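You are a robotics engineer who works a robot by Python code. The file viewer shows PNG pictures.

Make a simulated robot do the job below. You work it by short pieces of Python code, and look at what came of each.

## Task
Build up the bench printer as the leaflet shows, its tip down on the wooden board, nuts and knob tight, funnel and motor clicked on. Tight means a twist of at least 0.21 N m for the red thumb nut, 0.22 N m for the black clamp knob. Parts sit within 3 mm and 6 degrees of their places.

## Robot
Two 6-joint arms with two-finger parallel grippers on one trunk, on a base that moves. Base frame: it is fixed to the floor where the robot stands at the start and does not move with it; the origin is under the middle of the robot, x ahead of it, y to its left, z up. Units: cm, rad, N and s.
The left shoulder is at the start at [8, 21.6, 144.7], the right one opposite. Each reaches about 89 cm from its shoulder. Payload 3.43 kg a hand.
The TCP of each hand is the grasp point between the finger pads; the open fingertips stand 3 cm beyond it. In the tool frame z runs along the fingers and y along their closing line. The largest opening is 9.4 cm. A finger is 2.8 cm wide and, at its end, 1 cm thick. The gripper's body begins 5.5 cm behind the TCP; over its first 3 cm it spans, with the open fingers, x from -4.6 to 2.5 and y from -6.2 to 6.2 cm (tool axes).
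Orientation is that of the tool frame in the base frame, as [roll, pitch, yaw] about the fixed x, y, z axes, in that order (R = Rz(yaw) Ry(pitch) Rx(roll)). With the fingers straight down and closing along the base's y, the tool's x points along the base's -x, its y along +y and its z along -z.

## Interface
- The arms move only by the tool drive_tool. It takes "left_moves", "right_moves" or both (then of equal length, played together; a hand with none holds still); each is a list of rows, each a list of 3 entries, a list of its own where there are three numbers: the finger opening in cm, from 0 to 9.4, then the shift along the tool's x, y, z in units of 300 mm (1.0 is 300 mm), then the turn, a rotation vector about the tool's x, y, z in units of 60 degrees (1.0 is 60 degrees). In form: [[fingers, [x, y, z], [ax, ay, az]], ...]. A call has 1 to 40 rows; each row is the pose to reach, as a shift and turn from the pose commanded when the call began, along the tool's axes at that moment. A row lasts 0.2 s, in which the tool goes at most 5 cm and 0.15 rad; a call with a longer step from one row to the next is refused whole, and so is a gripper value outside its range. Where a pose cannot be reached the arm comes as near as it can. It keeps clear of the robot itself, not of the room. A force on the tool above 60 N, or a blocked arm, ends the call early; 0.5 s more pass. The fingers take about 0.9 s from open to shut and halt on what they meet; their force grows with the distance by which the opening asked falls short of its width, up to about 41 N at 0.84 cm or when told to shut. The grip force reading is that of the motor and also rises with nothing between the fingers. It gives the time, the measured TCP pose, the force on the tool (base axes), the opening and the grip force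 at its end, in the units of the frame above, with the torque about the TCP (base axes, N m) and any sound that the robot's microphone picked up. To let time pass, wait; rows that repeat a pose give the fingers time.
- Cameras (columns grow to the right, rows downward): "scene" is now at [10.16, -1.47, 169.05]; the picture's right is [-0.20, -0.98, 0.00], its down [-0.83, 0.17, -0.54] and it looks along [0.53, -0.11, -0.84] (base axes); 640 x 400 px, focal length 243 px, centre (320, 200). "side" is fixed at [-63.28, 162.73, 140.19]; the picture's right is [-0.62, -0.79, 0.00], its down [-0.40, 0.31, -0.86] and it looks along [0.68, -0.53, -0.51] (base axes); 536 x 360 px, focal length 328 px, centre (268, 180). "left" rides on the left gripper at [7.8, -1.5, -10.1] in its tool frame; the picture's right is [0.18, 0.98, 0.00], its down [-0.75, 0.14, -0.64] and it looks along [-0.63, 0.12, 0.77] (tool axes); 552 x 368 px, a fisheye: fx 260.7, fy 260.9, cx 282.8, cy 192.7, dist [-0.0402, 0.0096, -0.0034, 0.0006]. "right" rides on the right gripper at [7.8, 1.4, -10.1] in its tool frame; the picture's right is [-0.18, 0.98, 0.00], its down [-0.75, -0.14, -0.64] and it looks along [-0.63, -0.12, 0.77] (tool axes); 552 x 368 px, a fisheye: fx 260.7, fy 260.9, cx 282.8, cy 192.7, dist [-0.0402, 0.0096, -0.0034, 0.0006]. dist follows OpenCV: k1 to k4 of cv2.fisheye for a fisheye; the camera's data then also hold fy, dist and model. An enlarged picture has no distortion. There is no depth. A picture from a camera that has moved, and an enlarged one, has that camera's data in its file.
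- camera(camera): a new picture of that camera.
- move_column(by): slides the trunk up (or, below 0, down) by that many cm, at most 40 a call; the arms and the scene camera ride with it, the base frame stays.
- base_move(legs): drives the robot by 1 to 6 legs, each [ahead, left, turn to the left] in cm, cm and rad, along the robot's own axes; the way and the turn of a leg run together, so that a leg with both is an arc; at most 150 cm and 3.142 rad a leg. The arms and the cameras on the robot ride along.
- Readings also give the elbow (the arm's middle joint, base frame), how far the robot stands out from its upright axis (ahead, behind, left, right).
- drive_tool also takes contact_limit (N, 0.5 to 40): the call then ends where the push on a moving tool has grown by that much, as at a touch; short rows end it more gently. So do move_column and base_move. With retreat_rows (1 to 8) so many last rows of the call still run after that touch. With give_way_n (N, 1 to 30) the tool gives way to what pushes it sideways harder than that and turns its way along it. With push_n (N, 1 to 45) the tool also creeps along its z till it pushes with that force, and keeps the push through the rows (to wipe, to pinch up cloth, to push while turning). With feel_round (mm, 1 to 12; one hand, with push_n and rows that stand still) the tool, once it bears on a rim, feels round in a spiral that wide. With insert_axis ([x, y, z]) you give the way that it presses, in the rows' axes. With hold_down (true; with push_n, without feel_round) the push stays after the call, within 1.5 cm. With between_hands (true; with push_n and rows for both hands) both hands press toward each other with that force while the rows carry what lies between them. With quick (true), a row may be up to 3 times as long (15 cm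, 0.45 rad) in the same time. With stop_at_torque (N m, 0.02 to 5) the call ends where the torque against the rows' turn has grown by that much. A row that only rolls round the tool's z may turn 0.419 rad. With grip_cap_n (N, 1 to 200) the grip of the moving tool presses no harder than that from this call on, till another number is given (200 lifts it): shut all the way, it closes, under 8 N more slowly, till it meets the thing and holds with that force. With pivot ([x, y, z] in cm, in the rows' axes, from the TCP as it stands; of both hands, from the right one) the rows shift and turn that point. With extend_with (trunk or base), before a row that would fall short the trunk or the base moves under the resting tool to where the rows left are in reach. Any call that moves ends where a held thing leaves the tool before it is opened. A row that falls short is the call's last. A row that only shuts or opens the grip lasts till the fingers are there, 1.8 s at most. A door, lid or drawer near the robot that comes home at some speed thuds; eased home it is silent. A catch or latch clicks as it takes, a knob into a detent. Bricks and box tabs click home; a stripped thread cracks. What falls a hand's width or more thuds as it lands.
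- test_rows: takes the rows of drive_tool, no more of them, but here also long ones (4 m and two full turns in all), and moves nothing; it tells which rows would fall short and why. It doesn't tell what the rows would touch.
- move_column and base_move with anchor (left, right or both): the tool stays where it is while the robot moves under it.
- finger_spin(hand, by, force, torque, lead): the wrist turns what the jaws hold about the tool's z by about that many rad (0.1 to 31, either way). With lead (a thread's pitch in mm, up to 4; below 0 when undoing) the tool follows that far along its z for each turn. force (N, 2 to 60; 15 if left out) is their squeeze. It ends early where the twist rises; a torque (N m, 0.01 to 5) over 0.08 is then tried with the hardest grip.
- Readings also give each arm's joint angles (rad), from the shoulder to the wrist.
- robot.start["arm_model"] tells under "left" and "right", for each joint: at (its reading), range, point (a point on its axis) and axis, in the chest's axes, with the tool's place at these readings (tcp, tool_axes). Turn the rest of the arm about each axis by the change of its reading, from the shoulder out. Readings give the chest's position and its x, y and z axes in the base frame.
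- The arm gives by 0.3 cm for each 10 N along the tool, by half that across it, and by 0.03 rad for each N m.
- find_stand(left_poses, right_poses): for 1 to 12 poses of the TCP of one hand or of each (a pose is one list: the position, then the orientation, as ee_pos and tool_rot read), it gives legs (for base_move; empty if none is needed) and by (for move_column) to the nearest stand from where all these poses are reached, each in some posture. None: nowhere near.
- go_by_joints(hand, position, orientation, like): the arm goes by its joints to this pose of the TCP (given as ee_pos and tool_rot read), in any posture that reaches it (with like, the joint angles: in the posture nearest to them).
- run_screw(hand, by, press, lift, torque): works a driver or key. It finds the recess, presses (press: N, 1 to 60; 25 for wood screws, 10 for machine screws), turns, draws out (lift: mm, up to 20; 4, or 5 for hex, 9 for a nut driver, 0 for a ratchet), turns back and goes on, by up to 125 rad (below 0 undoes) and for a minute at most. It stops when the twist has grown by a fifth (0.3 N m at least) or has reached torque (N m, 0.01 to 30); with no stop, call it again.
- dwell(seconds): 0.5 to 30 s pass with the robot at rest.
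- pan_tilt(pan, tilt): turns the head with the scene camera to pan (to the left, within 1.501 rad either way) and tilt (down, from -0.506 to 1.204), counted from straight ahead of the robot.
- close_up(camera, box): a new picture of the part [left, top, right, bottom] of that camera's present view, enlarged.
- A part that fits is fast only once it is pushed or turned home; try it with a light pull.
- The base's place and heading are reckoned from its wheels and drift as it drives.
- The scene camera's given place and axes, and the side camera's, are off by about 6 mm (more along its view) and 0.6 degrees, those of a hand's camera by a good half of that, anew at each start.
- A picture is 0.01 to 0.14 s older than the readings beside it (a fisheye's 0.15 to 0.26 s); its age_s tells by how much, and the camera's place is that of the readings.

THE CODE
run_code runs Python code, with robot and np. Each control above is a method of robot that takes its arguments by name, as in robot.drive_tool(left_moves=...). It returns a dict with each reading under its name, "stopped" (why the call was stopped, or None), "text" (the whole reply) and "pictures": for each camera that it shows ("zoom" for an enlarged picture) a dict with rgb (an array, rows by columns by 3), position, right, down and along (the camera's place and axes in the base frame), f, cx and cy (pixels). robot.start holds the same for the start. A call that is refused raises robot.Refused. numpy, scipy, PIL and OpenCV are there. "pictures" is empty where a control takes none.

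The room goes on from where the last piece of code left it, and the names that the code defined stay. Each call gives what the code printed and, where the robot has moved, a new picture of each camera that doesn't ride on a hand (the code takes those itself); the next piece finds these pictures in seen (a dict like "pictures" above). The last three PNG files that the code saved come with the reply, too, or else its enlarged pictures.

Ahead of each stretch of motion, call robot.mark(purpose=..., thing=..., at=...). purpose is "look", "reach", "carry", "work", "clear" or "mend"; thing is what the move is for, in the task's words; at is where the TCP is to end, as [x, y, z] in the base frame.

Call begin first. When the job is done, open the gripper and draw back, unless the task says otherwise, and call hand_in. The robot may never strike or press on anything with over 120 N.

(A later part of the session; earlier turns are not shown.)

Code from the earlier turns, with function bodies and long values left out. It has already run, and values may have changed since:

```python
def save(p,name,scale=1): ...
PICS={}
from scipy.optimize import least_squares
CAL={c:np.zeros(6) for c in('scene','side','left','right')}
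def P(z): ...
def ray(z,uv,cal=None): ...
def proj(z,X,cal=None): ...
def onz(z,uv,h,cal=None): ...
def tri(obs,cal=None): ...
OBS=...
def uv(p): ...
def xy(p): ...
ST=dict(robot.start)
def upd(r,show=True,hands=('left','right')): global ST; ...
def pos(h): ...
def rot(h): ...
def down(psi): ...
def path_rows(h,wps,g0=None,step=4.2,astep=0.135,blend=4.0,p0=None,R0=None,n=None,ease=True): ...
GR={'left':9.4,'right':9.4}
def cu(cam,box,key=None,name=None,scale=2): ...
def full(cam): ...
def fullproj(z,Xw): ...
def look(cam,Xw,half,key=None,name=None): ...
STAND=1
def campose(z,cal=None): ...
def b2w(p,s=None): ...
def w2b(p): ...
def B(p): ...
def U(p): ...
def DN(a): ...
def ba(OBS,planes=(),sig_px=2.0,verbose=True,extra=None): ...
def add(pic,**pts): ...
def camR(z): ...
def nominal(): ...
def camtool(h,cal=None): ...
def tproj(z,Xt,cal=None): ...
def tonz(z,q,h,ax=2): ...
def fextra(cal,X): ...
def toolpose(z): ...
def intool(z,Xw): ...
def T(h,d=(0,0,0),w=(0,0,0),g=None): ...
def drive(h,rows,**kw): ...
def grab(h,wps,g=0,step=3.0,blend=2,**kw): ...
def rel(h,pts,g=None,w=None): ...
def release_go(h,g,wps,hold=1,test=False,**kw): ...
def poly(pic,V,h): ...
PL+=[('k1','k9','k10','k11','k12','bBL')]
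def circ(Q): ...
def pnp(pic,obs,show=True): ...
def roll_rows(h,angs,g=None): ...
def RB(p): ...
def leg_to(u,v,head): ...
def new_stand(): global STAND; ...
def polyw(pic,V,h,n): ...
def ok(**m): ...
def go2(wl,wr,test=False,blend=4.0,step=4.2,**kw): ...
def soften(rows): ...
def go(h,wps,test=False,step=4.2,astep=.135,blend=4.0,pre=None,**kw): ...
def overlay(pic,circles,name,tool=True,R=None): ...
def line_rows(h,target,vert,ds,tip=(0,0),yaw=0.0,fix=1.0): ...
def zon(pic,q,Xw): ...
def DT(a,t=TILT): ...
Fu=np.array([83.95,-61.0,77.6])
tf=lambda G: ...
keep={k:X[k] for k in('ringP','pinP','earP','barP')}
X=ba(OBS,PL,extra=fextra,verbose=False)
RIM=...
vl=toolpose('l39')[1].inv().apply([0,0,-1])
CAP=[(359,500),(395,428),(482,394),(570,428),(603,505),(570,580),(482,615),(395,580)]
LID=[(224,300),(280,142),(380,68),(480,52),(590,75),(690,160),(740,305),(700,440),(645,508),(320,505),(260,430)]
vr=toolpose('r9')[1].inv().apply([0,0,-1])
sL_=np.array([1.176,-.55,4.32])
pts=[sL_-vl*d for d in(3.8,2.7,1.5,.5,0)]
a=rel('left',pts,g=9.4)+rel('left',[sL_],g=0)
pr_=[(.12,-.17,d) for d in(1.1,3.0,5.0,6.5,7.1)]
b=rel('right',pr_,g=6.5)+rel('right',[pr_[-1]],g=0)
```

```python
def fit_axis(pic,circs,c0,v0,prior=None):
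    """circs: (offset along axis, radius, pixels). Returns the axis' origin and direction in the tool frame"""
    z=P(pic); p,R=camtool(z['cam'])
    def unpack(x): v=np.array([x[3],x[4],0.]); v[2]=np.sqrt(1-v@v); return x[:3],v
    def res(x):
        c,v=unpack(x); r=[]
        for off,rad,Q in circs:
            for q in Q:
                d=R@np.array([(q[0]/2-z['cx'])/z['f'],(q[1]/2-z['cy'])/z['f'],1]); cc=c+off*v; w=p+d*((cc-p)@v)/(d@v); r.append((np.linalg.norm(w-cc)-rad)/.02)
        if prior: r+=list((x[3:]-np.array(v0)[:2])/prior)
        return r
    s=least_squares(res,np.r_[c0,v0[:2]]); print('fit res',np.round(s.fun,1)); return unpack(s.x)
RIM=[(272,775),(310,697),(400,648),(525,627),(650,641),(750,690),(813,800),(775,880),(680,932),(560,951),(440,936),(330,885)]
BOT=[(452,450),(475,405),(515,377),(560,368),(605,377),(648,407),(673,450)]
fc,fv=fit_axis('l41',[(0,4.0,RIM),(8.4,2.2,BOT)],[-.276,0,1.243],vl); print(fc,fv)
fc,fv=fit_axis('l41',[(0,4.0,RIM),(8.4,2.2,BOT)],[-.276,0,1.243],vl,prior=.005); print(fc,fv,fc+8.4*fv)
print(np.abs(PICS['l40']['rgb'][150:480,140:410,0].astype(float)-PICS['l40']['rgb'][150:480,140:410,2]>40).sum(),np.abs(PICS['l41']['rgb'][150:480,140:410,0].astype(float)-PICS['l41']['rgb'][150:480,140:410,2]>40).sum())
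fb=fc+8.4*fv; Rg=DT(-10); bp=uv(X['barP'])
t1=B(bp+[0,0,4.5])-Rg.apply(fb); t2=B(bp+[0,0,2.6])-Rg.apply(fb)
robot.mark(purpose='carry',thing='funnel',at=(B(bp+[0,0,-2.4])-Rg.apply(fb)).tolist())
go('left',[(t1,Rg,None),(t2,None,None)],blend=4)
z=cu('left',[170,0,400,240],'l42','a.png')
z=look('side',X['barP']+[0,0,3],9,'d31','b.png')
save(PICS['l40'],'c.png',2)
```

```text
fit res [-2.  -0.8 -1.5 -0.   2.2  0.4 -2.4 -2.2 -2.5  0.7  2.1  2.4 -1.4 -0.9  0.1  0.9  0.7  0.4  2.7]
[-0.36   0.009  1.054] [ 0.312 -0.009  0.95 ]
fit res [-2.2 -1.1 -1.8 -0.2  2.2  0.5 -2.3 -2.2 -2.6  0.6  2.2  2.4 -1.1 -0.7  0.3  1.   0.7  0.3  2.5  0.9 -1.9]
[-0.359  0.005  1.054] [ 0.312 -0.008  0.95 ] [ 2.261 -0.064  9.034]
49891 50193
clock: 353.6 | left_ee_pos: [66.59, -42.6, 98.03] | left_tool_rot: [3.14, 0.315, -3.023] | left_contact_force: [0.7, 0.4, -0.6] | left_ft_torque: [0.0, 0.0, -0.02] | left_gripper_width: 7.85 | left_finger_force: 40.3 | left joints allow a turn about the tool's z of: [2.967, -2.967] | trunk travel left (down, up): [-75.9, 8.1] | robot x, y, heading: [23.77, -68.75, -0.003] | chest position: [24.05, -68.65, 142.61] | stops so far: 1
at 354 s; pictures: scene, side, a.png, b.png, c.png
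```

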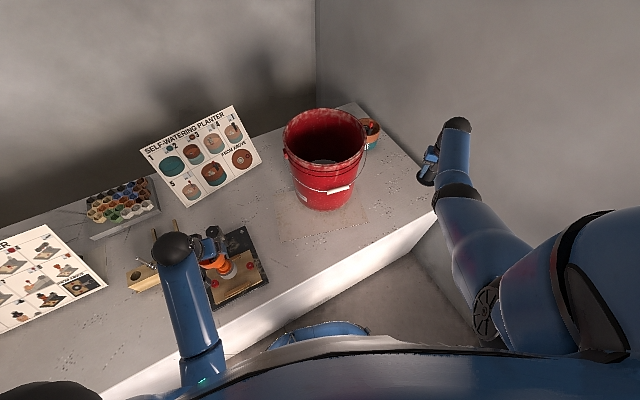

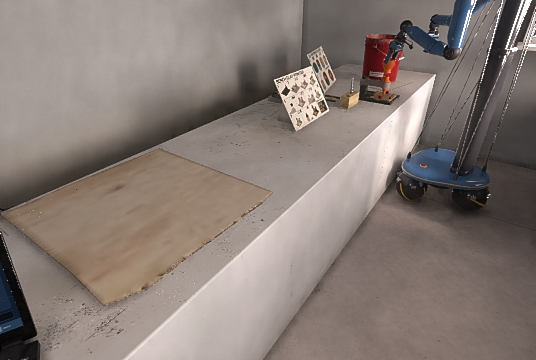

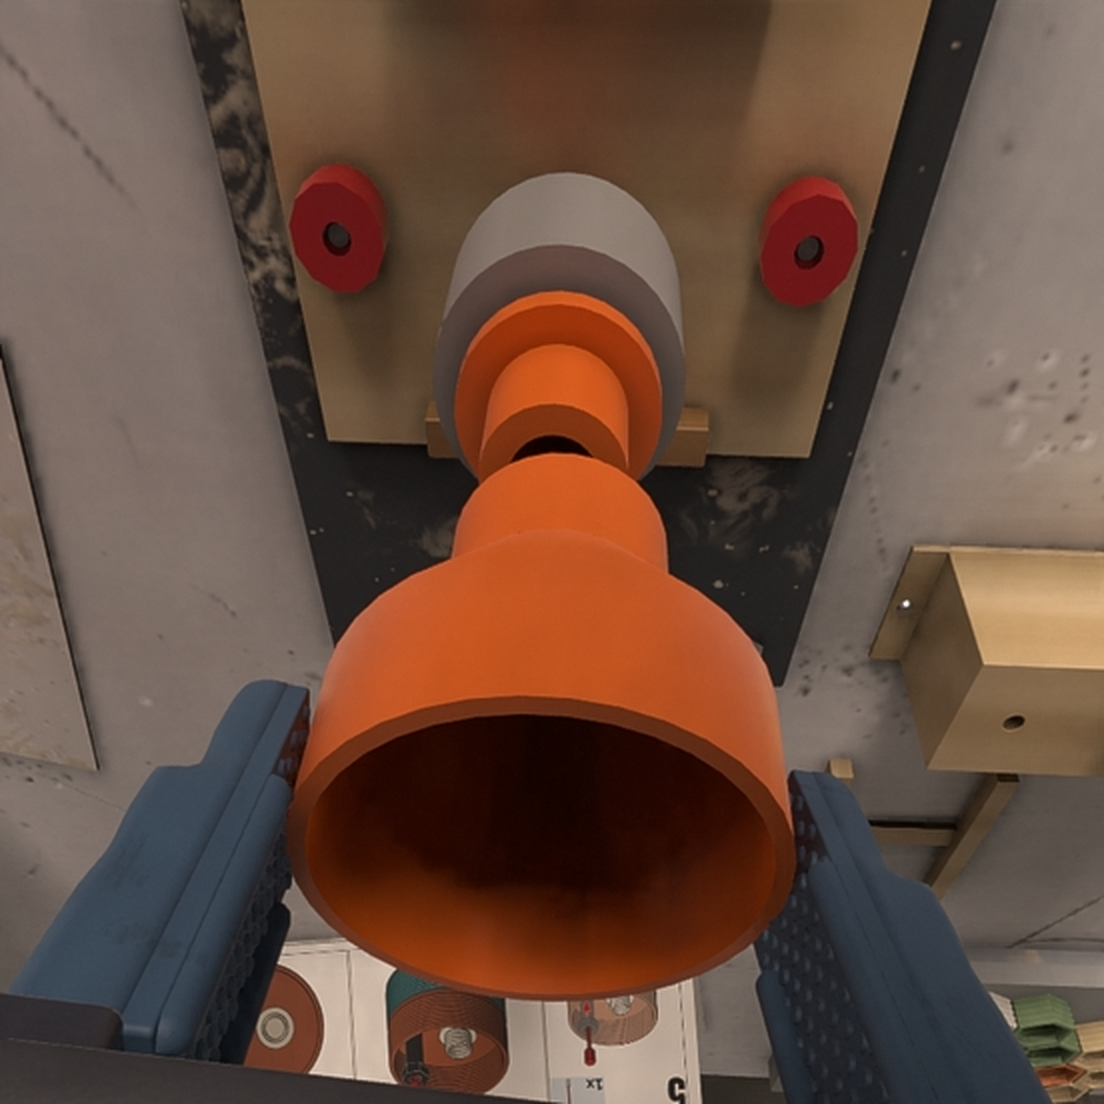

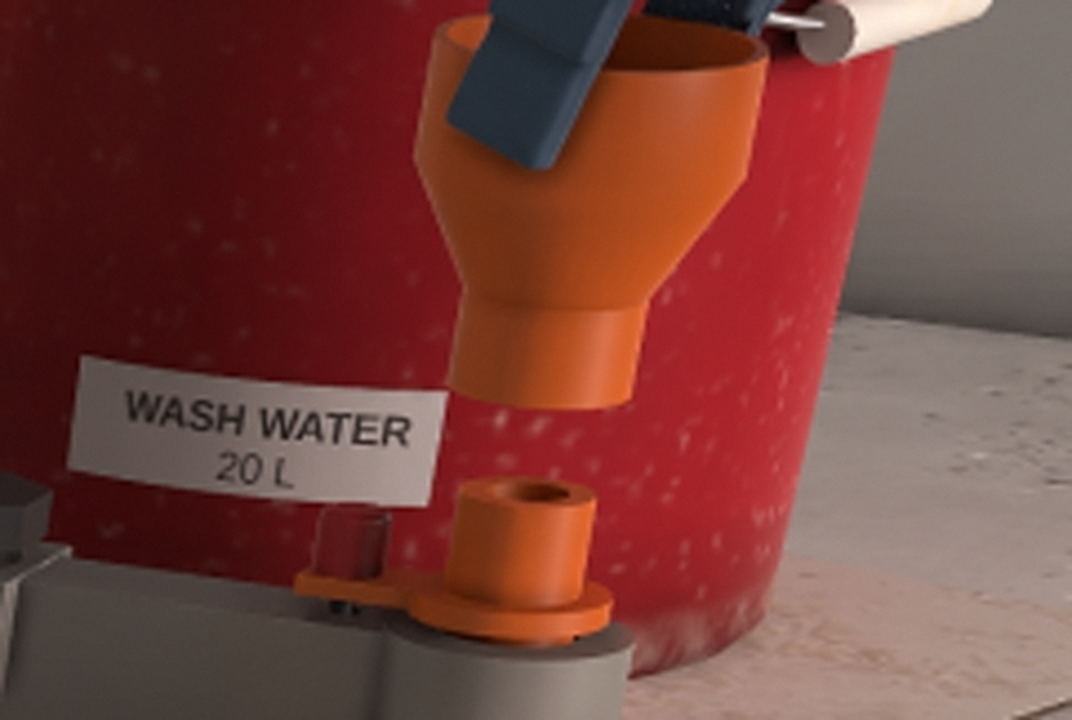

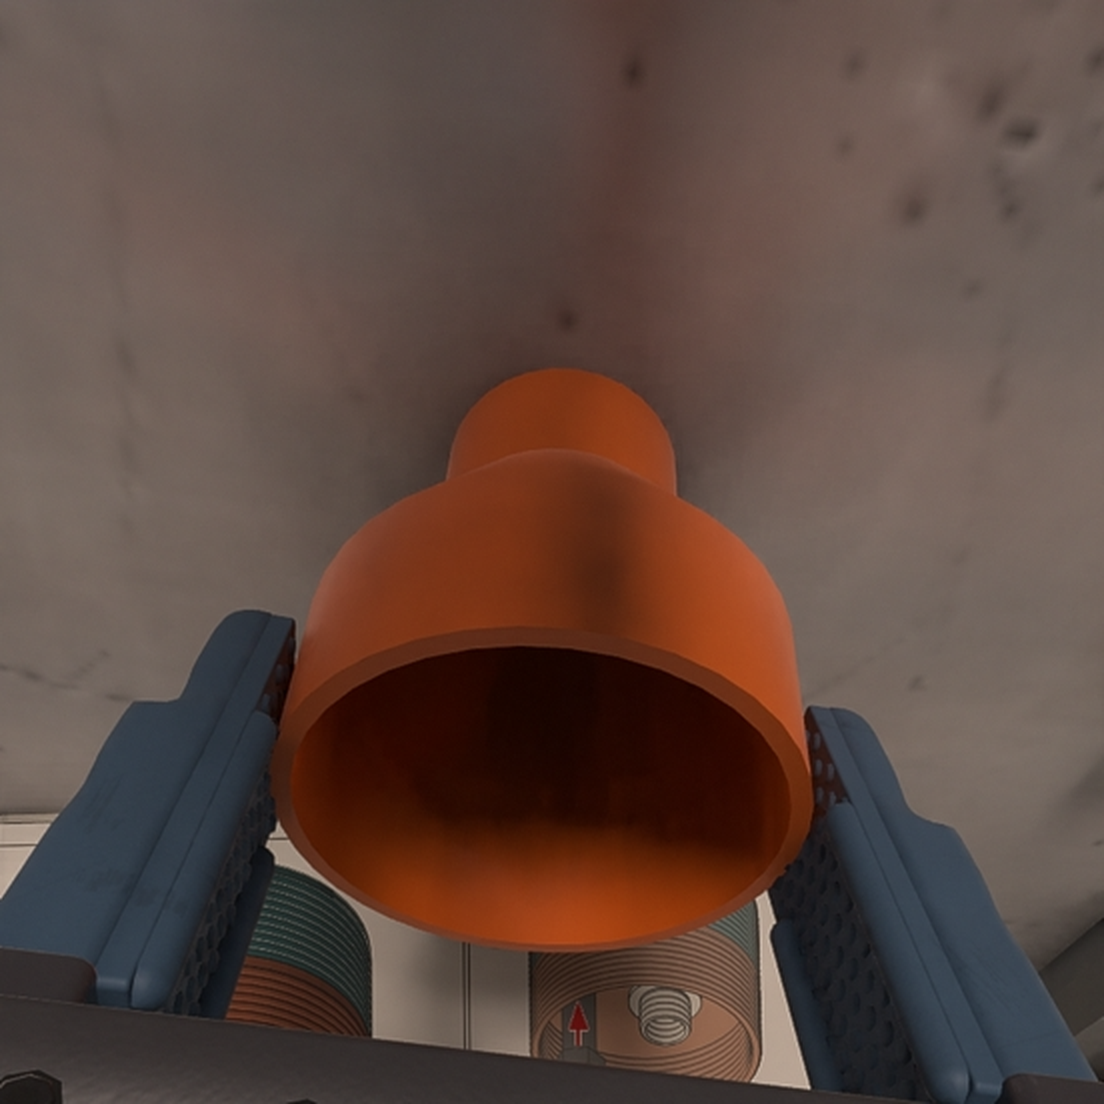

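```python
pnp('l42',dict(studL=(809,248),studR=(339,234),k10=(956,45),k12=(830,406),k6=(718,584),bBL=(782,685)))
Rw=toolpose('l42')[1]; vert=Rw.inv().apply([0,0,-1]); print('vert',vert,fv)
c,D=circ([onz('l42',q,86.05) for q in[(479,475),(495,432),(520,412),(555,403),(590,411),(615,435),(628,470)]]); print('barrel top',uv(c),D,uv(X['barP']))
fw=toolpose('l42')[0]+Rw.apply(fb); print('funnel bottom',uv(fw),'rim',uv(toolpose('l42')[0]+Rw.apply(fc)))
print('side: funnel bottom px',proj('d31',fw),'seen',(448+633)/2,'barrel px',proj('d31',X['barP']),'seen',(457+596)/2, 'rim px',proj('d31',toolpose('l42')[0]+Rw.apply(fc)),'seen',(436+768)/2)
overlay('d31',[(fw,2.2),(X['barP'],1.7),(toolpose('l42')[0]+Rw.apply(fc),4)],'a.png',tool=False)
z=look('scene',X['barP']+[0,0,2],8,'s23'); z['t']=341.1
overlay('s23',[(fw,2.2),(X['barP'],1.7),(toolpose('l42')[0]+Rw.apply(fc),4)],'b.png',tool=False)
overlay('l42',[(fw,2.2),(X['barP'],1.7),(X['ringP'],3.1)],'c.png',tool=False)
t=intool('l42',X['barP'])-fb; print('gap',t@vert,'lateral',t-(t@vert)*vert)
```

```text
view [-0.023  0.073  0.022] [0.012 0.015 0.014] res [-0.8  0.2 -0.3  0.4  0.9  0.3  0.2 -0.7  0.5 -0.7 -0.3  0.3]
vert [ 0.312 -0.002  0.95 ] [ 0.312 -0.008  0.95 ]
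barrel top [ 51.28  -61.144  86.05 ] 3.367 [ 51.271 -61.142  86.056]
funnel bottom [ 51.322 -60.928  88.756] rim [ 51.327 -60.875  97.156]
side: funnel bottom px [544.275 383.998] seen 540.5 barrel px [529.932 490.462] seen 526.5 rim px [603.766  39.989] seen 602.0
gap 2.699839991494581 lateral [ 0.011 -0.22  -0.004]
at 354 s; pictures: a.png, b.png, c.png
```

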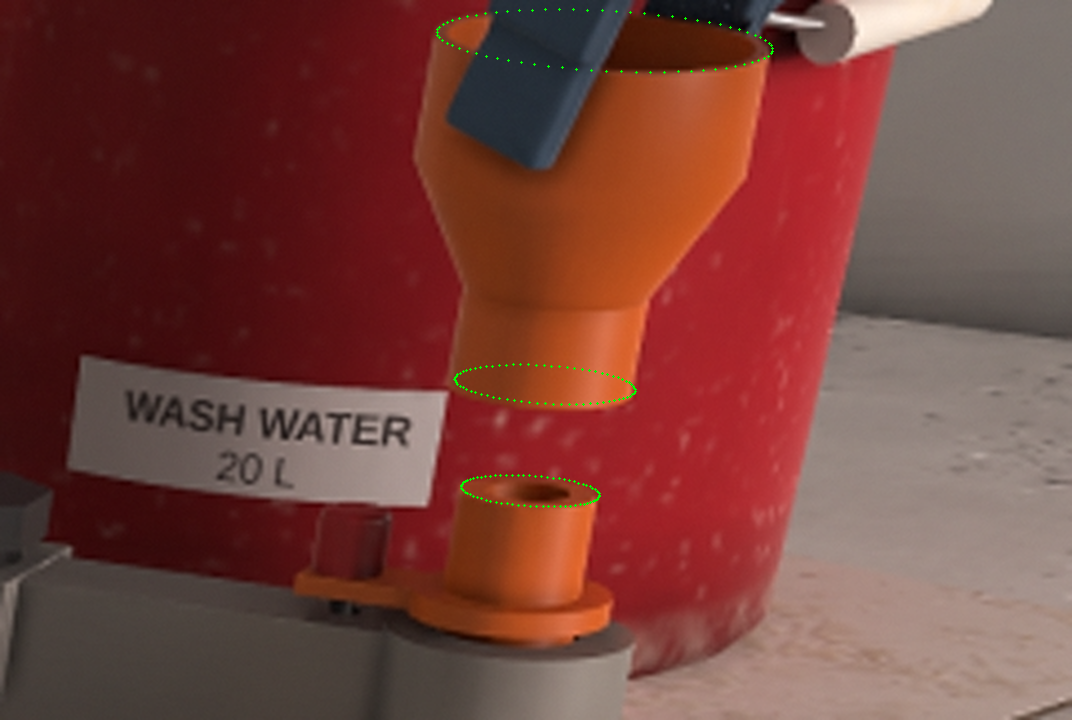

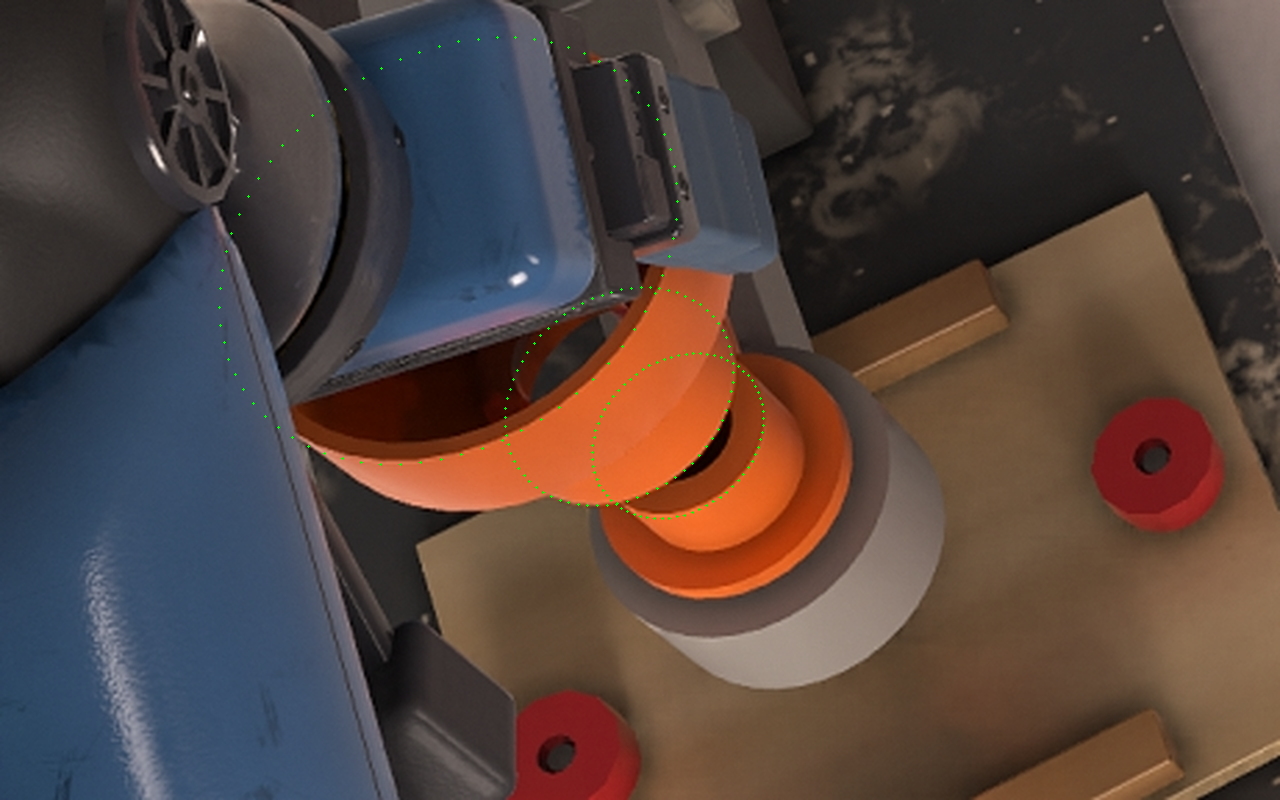

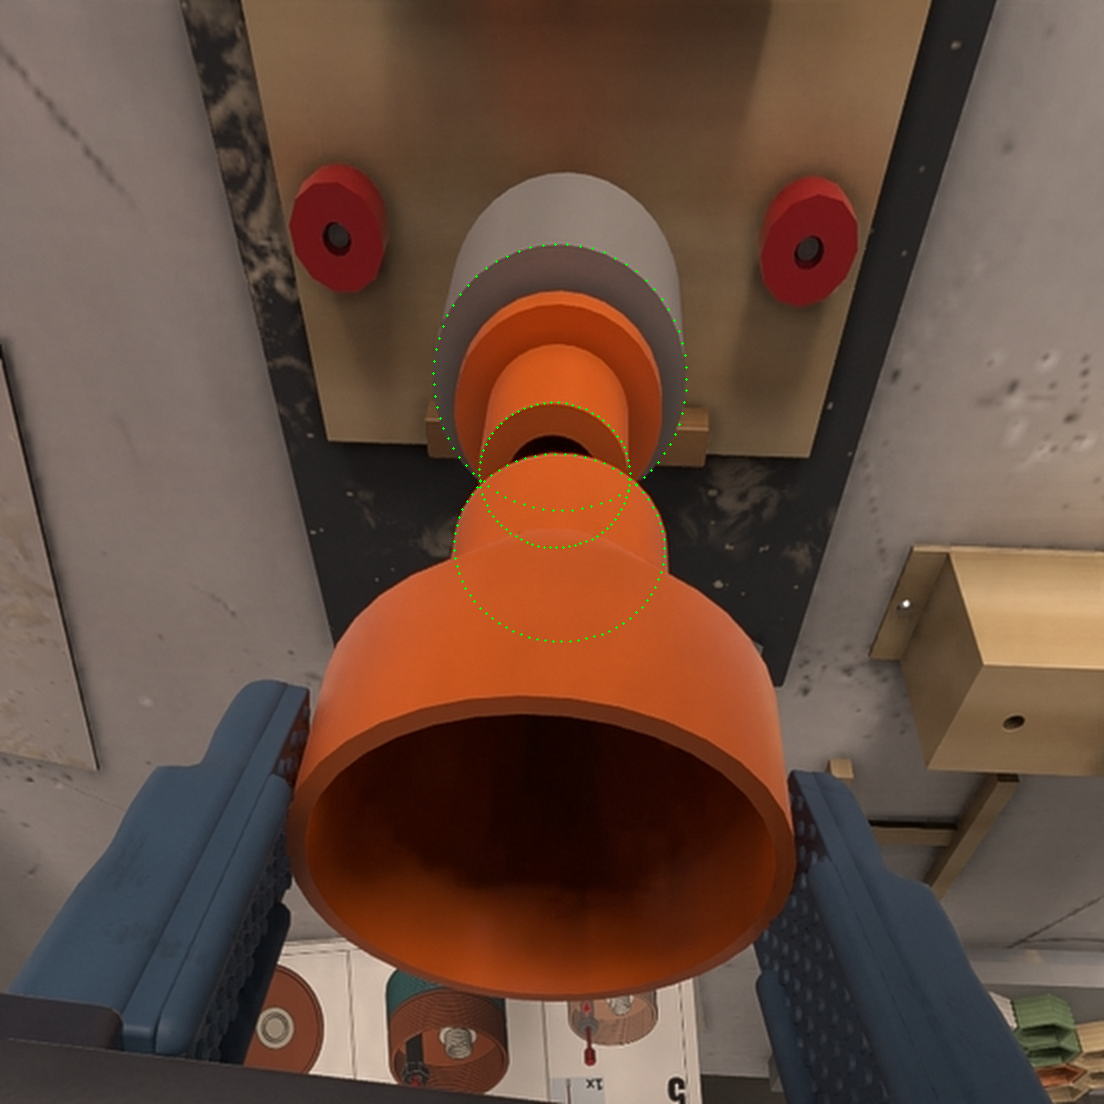

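```python
lat=np.array([.01,-.22,0]); z_hover=pos('left')[2]
r=drive('left',rel('left',[lat+vert*d for d in(.7,1.6,2.3,2.55,2.8,3.1,3.5,3.9,4.3,4.6,4.85,5.1,5.35)]),contact_limit=8); print('travel',z_hover-pos('left')[2])
z=cu('left',[170,0,400,240],'l43','a.png')
z=look('side',X['barP']+[0,0,3],9,'d32','b.png')
```

```text
clock: 355.9 | left_ee_pos: [66.5, -42.82, 95.48] | left_tool_rot: [-3.139, 0.315, -3.023] | left_contact_force: [-0.8, -1.2, 0.7] | left_ft_torque: [-0.07, -0.02, 0.0] | left_gripper_width: 7.85 | left_finger_force: 40.6 | left joints allow a turn about the tool's z of: [2.967, -2.967] | trunk travel left (down, up): [-75.8, 8.2] | robot x, y, heading: [23.77, -68.75, -0.003] | chest position: [24.09, -68.63, 142.6] | stops so far: 1 | stopped in row 7 (left hand): the force on the tool changed by as much as was asked; the commanded pose now lies on the row's line, as far along as the tool got
travel 2.549999999999997
at 356 s; pictures: scene, side, a.png, b.png
```

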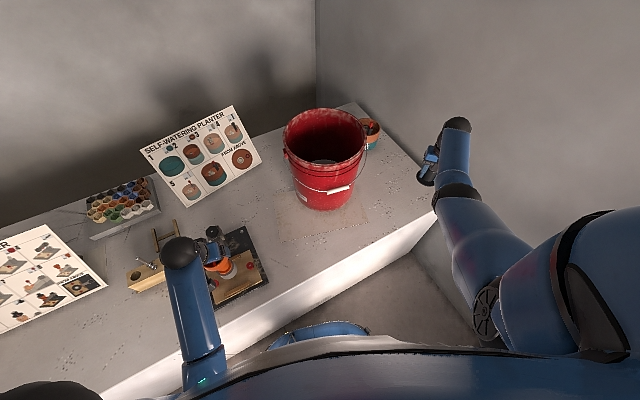

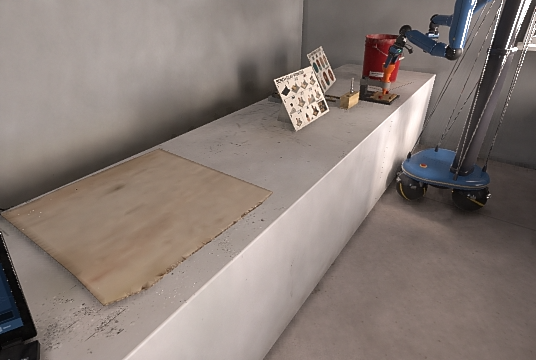

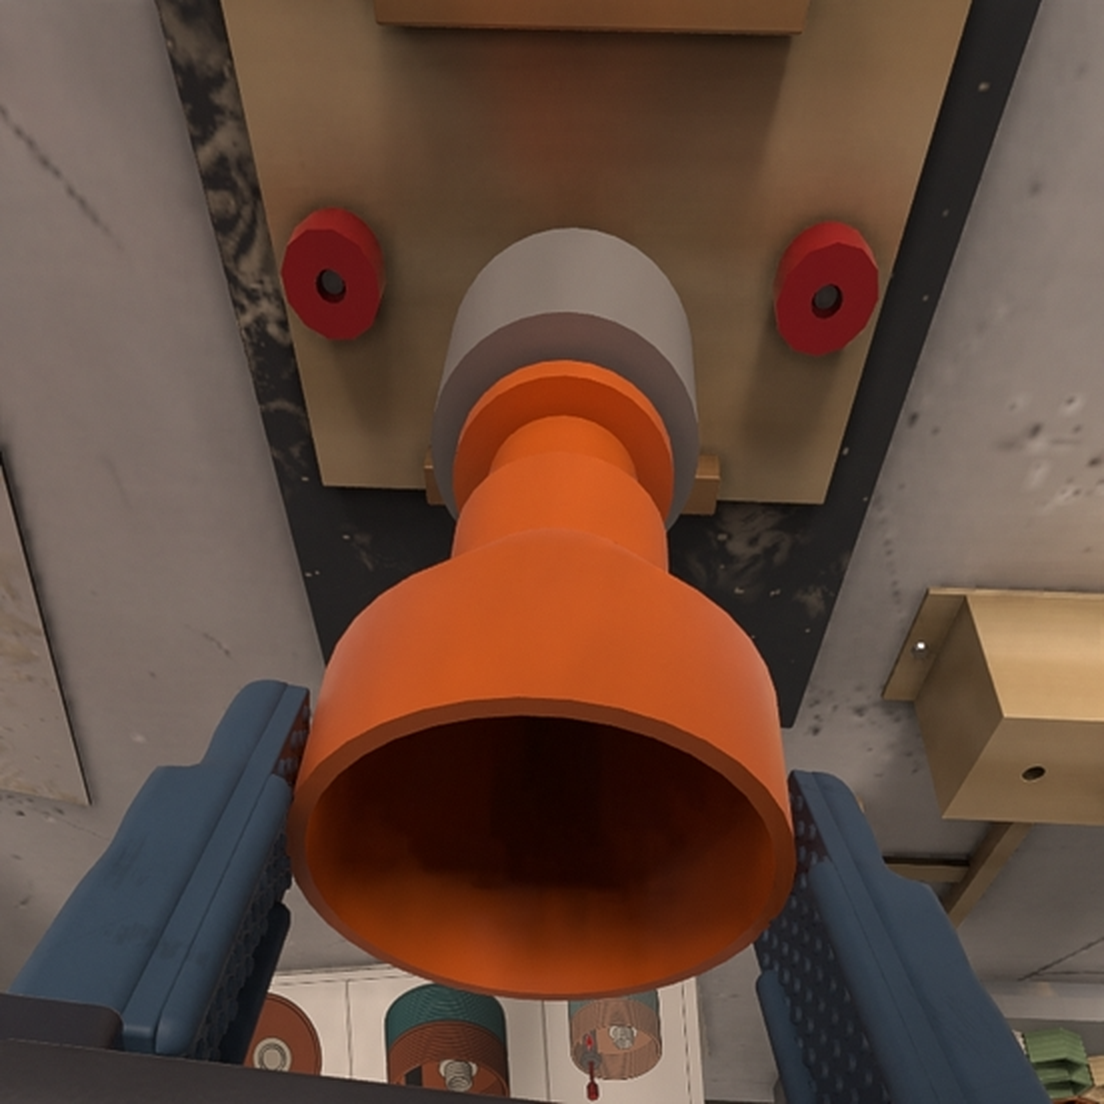

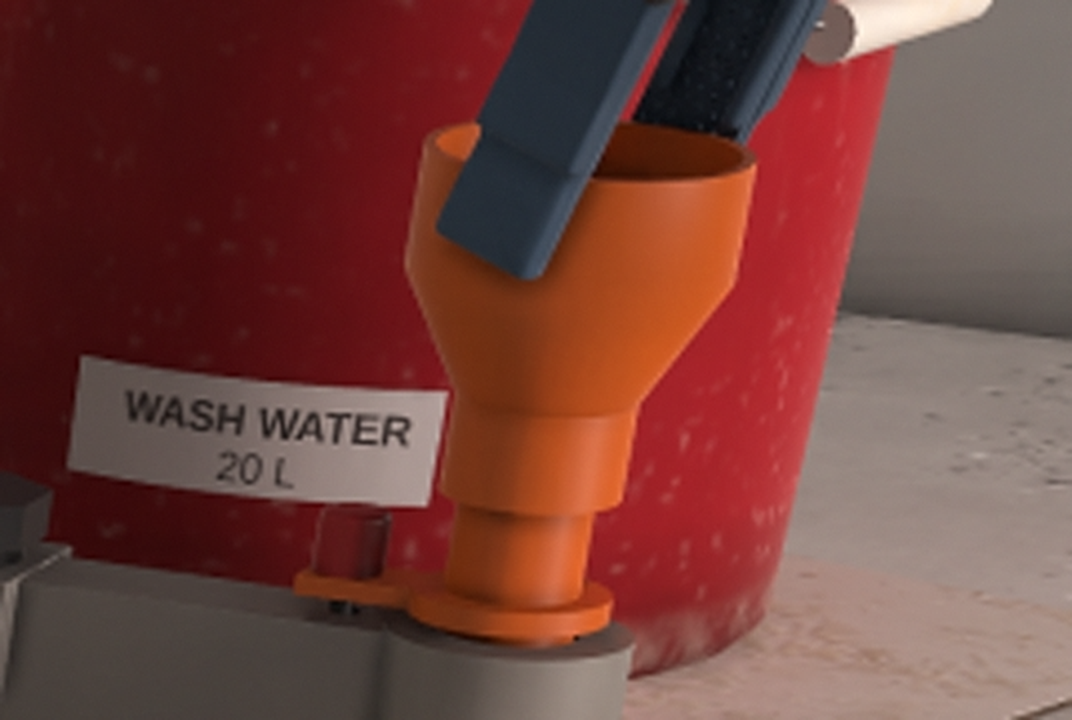

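```python
pnp('l43',dict(studL=(827,297),studR=(332,282),k10=(984,87),k12=(845,451),k6=(724,628),bBL=(792,727)))
p_,Rw=toolpose('l43'); vert=Rw.inv().apply([0,0,-1]); print(vert)
t=intool('l43',X['barP'])-fb; print('gap',t@vert,'lateral',t-(t@vert)*vert); fw=p_+Rw.apply(fb); print(uv(fw),proj('d32',fw)-proj('d32',X['barP']))
z=look('side',X['barP'],3,'d33','a.png'); z=look('scene',X['barP'],4,'s24','b.png'); z['t']=341.1
z=look('left',X['barP'],3.5,'l44','c.png')
```

```text
view [-0.089  0.066 -0.007] [0.042 0.    0.023] res [-1.8 -0.4  0.1 -0.8 -0.1  0.2  0.2  0.5  3.1 -0.3 -0.5  1.2]
[0.311 0.001 0.951]
gap 0.06370613493606585 lateral [-0.089  0.002  0.029]
[ 51.179 -61.128  86.12 ] [ 3.863 -1.949]
at 356 s; pictures: a.png, b.png, c.png
```

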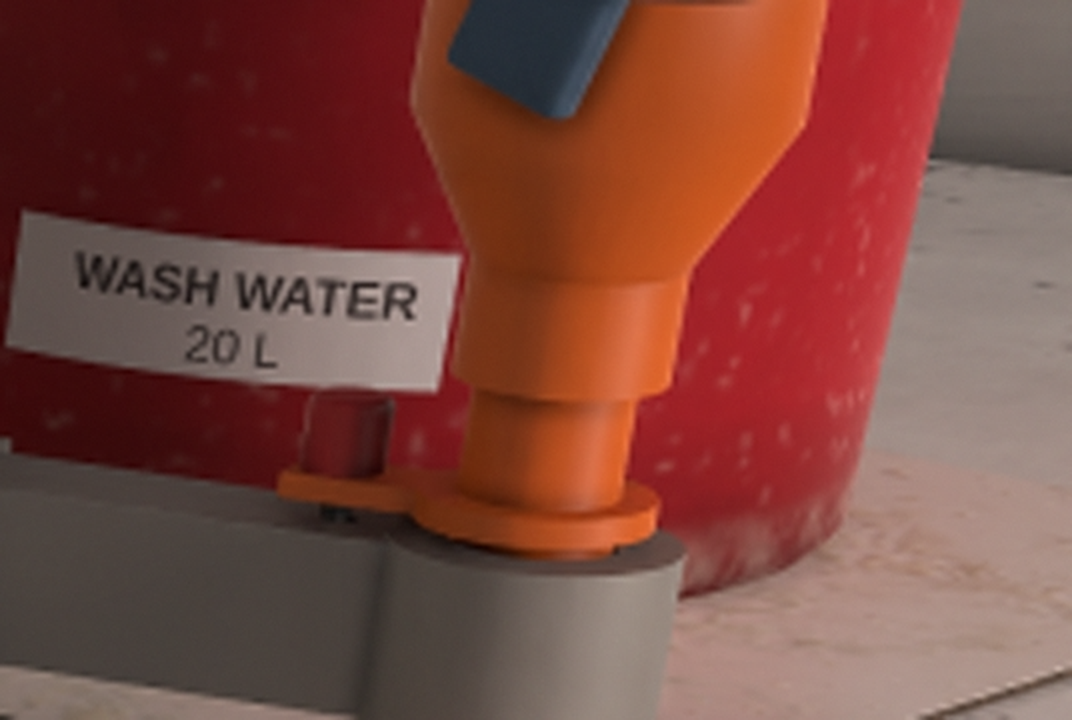

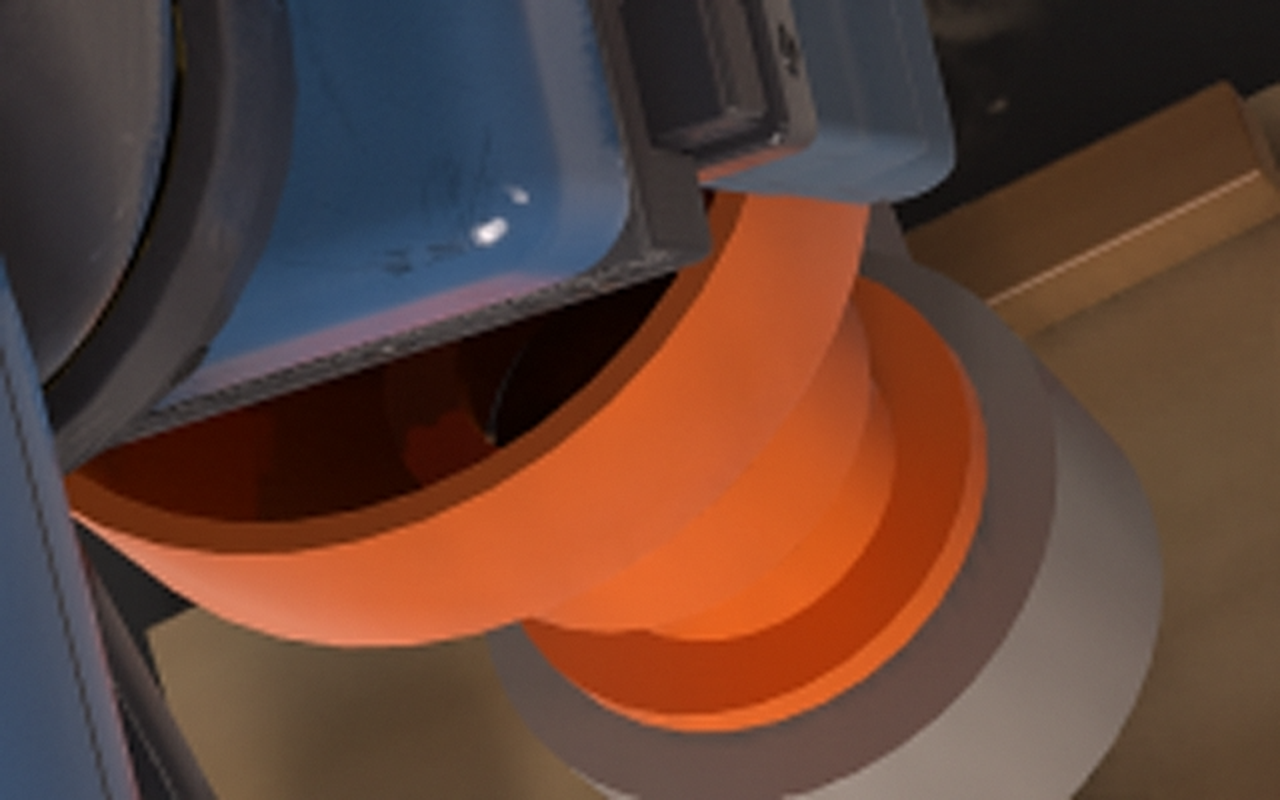

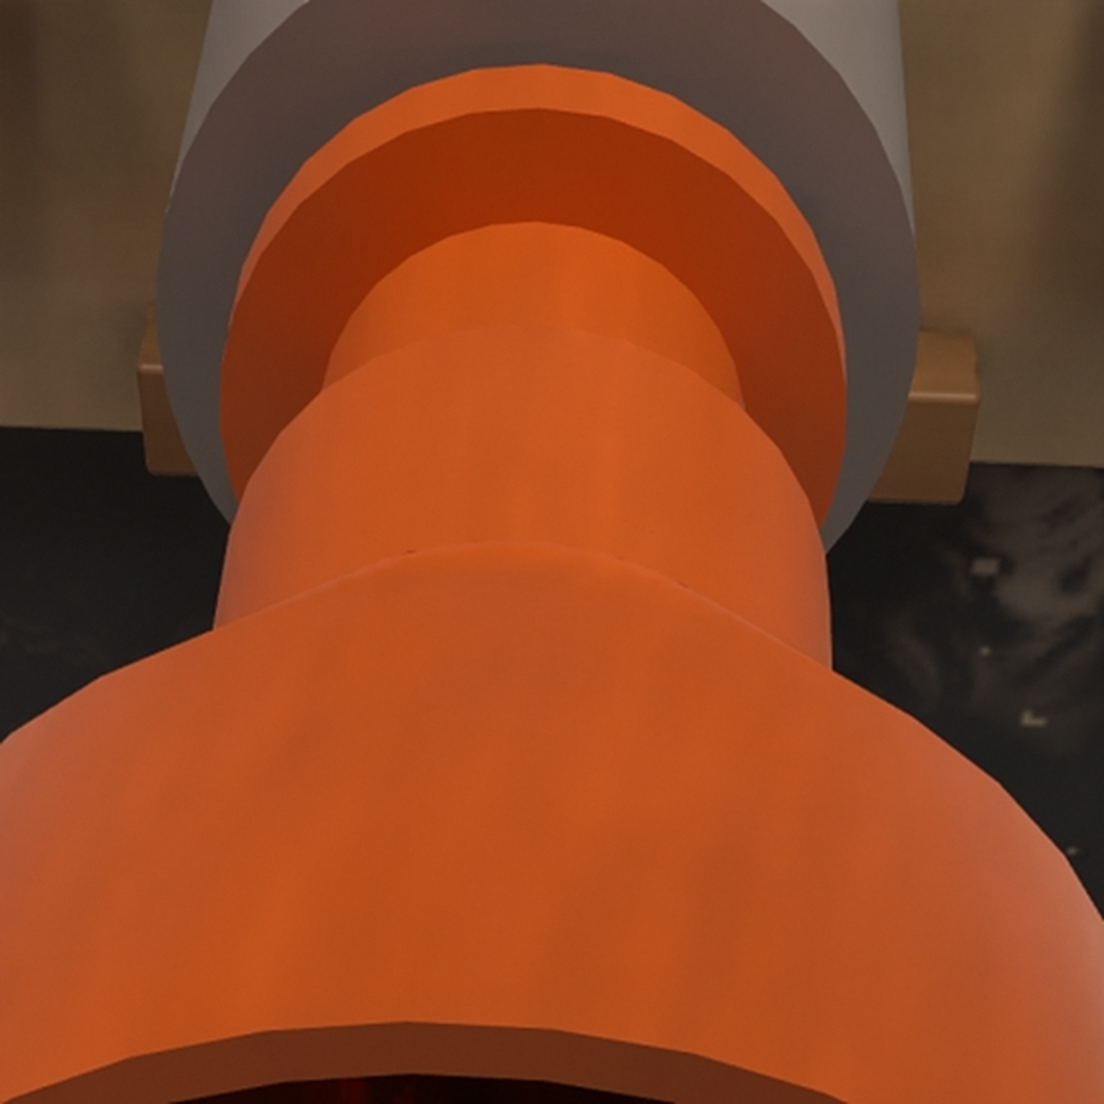

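```python
lat=np.array([-.95,0,.31])*.13; z_rim=pos('left')[2]
r=drive('left',rel('left',[lat+vert*d for d in(-.1,-.05,.15,.4,.8,1.2,1.6,1.9,2.2,2.45,2.7)]),contact_limit=8); print('travel',z_rim-pos('left')[2])
z=cu('left',[170,0,400,240],'l45','a.png')
z=look('side',X['barP'],3,'d34','b.png')
```

```text
clock: 358.6 | left_ee_pos: [66.8, -42.95, 93.44] | left_tool_rot: [-3.14, 0.314, -3.023] | left_contact_force: [-0.7, 0.8, 1.2] | left_ft_torque: [-0.04, 0.07, -0.02] | left_gripper_width: 7.85 | left_finger_force: 40.5 | left joints allow a turn about the tool's z of: [2.967, -2.967] | trunk travel left (down, up): [-75.8, 8.2] | robot x, y, heading: [23.77, -68.75, -0.003] | chest position: [24.06, -68.64, 142.6] | heard: snap | stops so far: 1 | stopped in row 11 (left hand): the force on the tool changed by as much as was asked; the commanded pose now lies on the row's line, as far along as the tool got
travel 2.0400000000000063
at 359 s; pictures: scene, side, a.png, b.png
```

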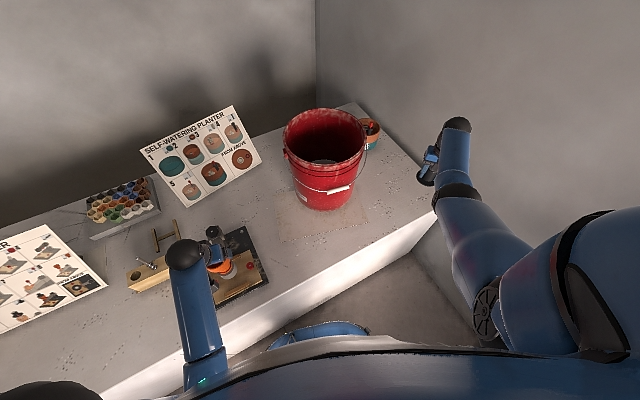

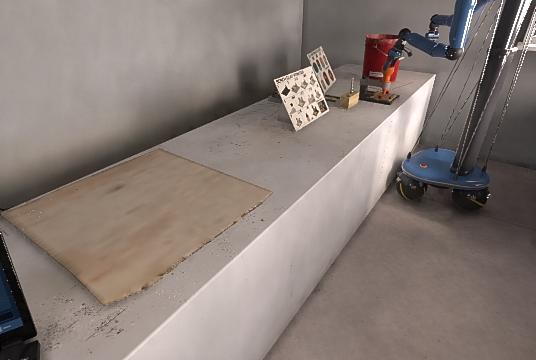

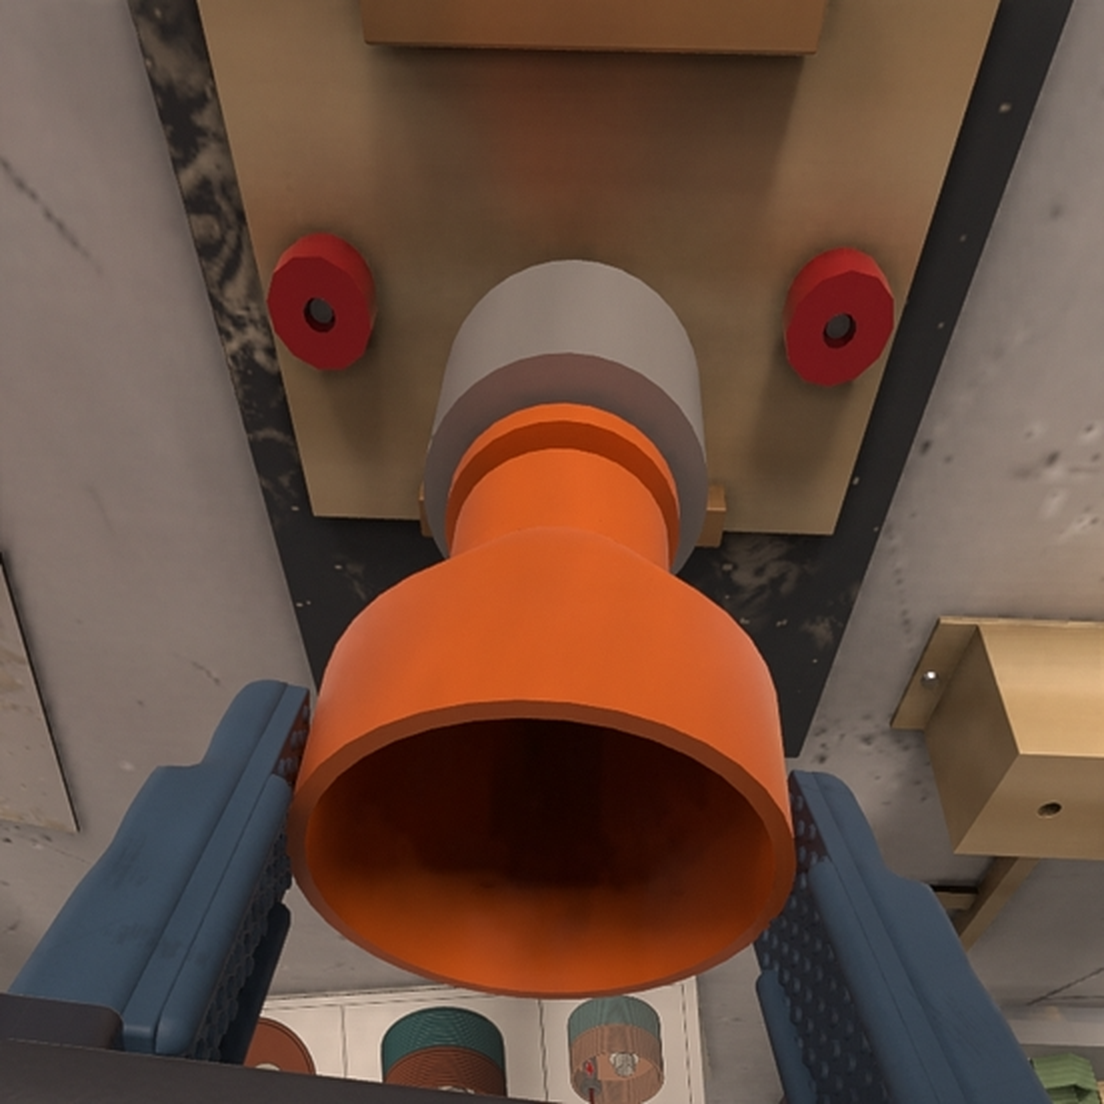

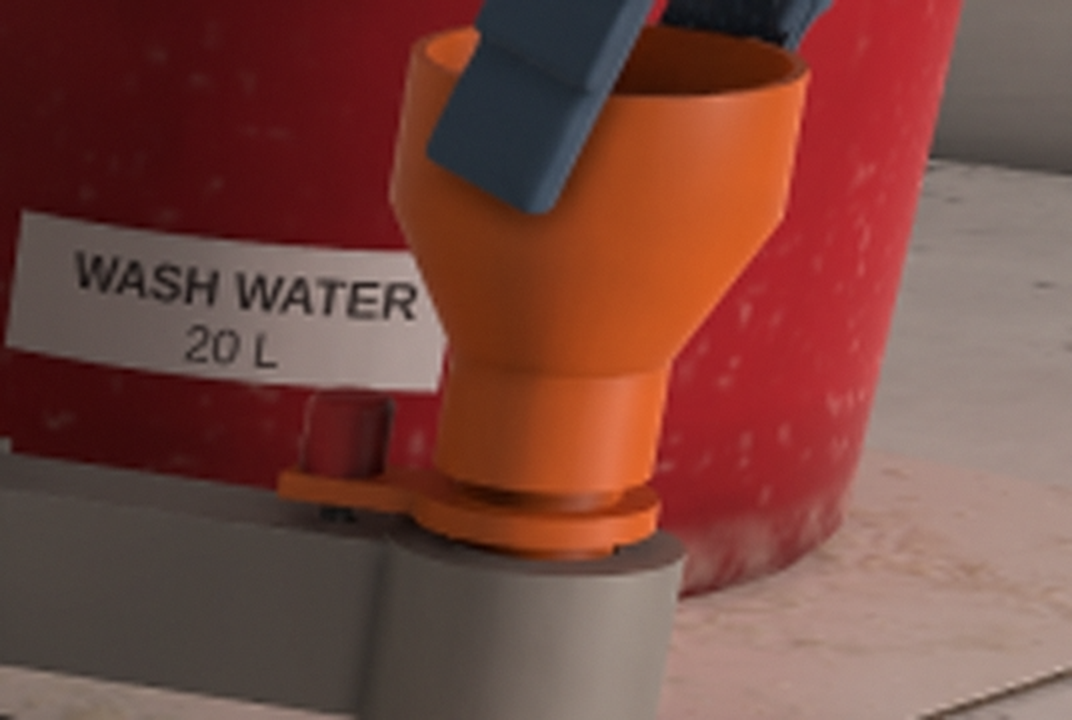

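```python
robot.mark(purpose='work',thing='funnel',at=pos('left').tolist())
z0=pos('left')[2]
r=drive('left',rel('left',[vert*d for d in(.25,.5,.55)])); print('sank',z0-pos('left')[2])
z=look('side',X['barP'],3,'d35','a.png')
r=drive('left',rel('left',[vert*d for d in(-.45,-.9,-.95,-.95)])); print('rose',pos('left')[2]-z0)
z=look('side',X['barP'],3,'d36','b.png')
```

```text
clock: 359.3 | left_ee_pos: [66.72, -42.98, 93.48] | left_tool_rot: [3.14, 0.318, -3.024] | left_contact_force: [-1.0, 0.2, 12.4] | left_ft_torque: [0.02, 0.18, 0.0] | left_gripper_width: 7.85 | left_finger_force: 40.5 | left joints allow a turn about the tool's z of: [2.967, -2.967] | trunk travel left (down, up): [-75.8, 8.2] | robot x, y, heading: [23.76, -68.75, -0.003] | chest position: [23.84, -68.88, 142.68] | stops so far: 1
sank -0.04000000000000625
clock: 360.4 | left_ee_pos: [66.69, -42.84, 93.84] | left_tool_rot: [3.139, 0.315, -3.023] | left_contact_force: [-0.2, 0.0, -1.7] | left_ft_torque: [-0.05, 0.12, 0.02] | left_gripper_width: 7.85 | left_finger_force: 40.9 | left joints allow a turn about the tool's z of: [2.967, -2.967] | trunk travel left (down, up): [-75.8, 8.2] | robot x, y, heading: [23.76, -68.75, -0.003] | chest position: [23.99, -68.66, 142.67] | stops so far: 1
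rose 0.4000000000000057
at 360 s; pictures: scene, side, a.png, b.png
```

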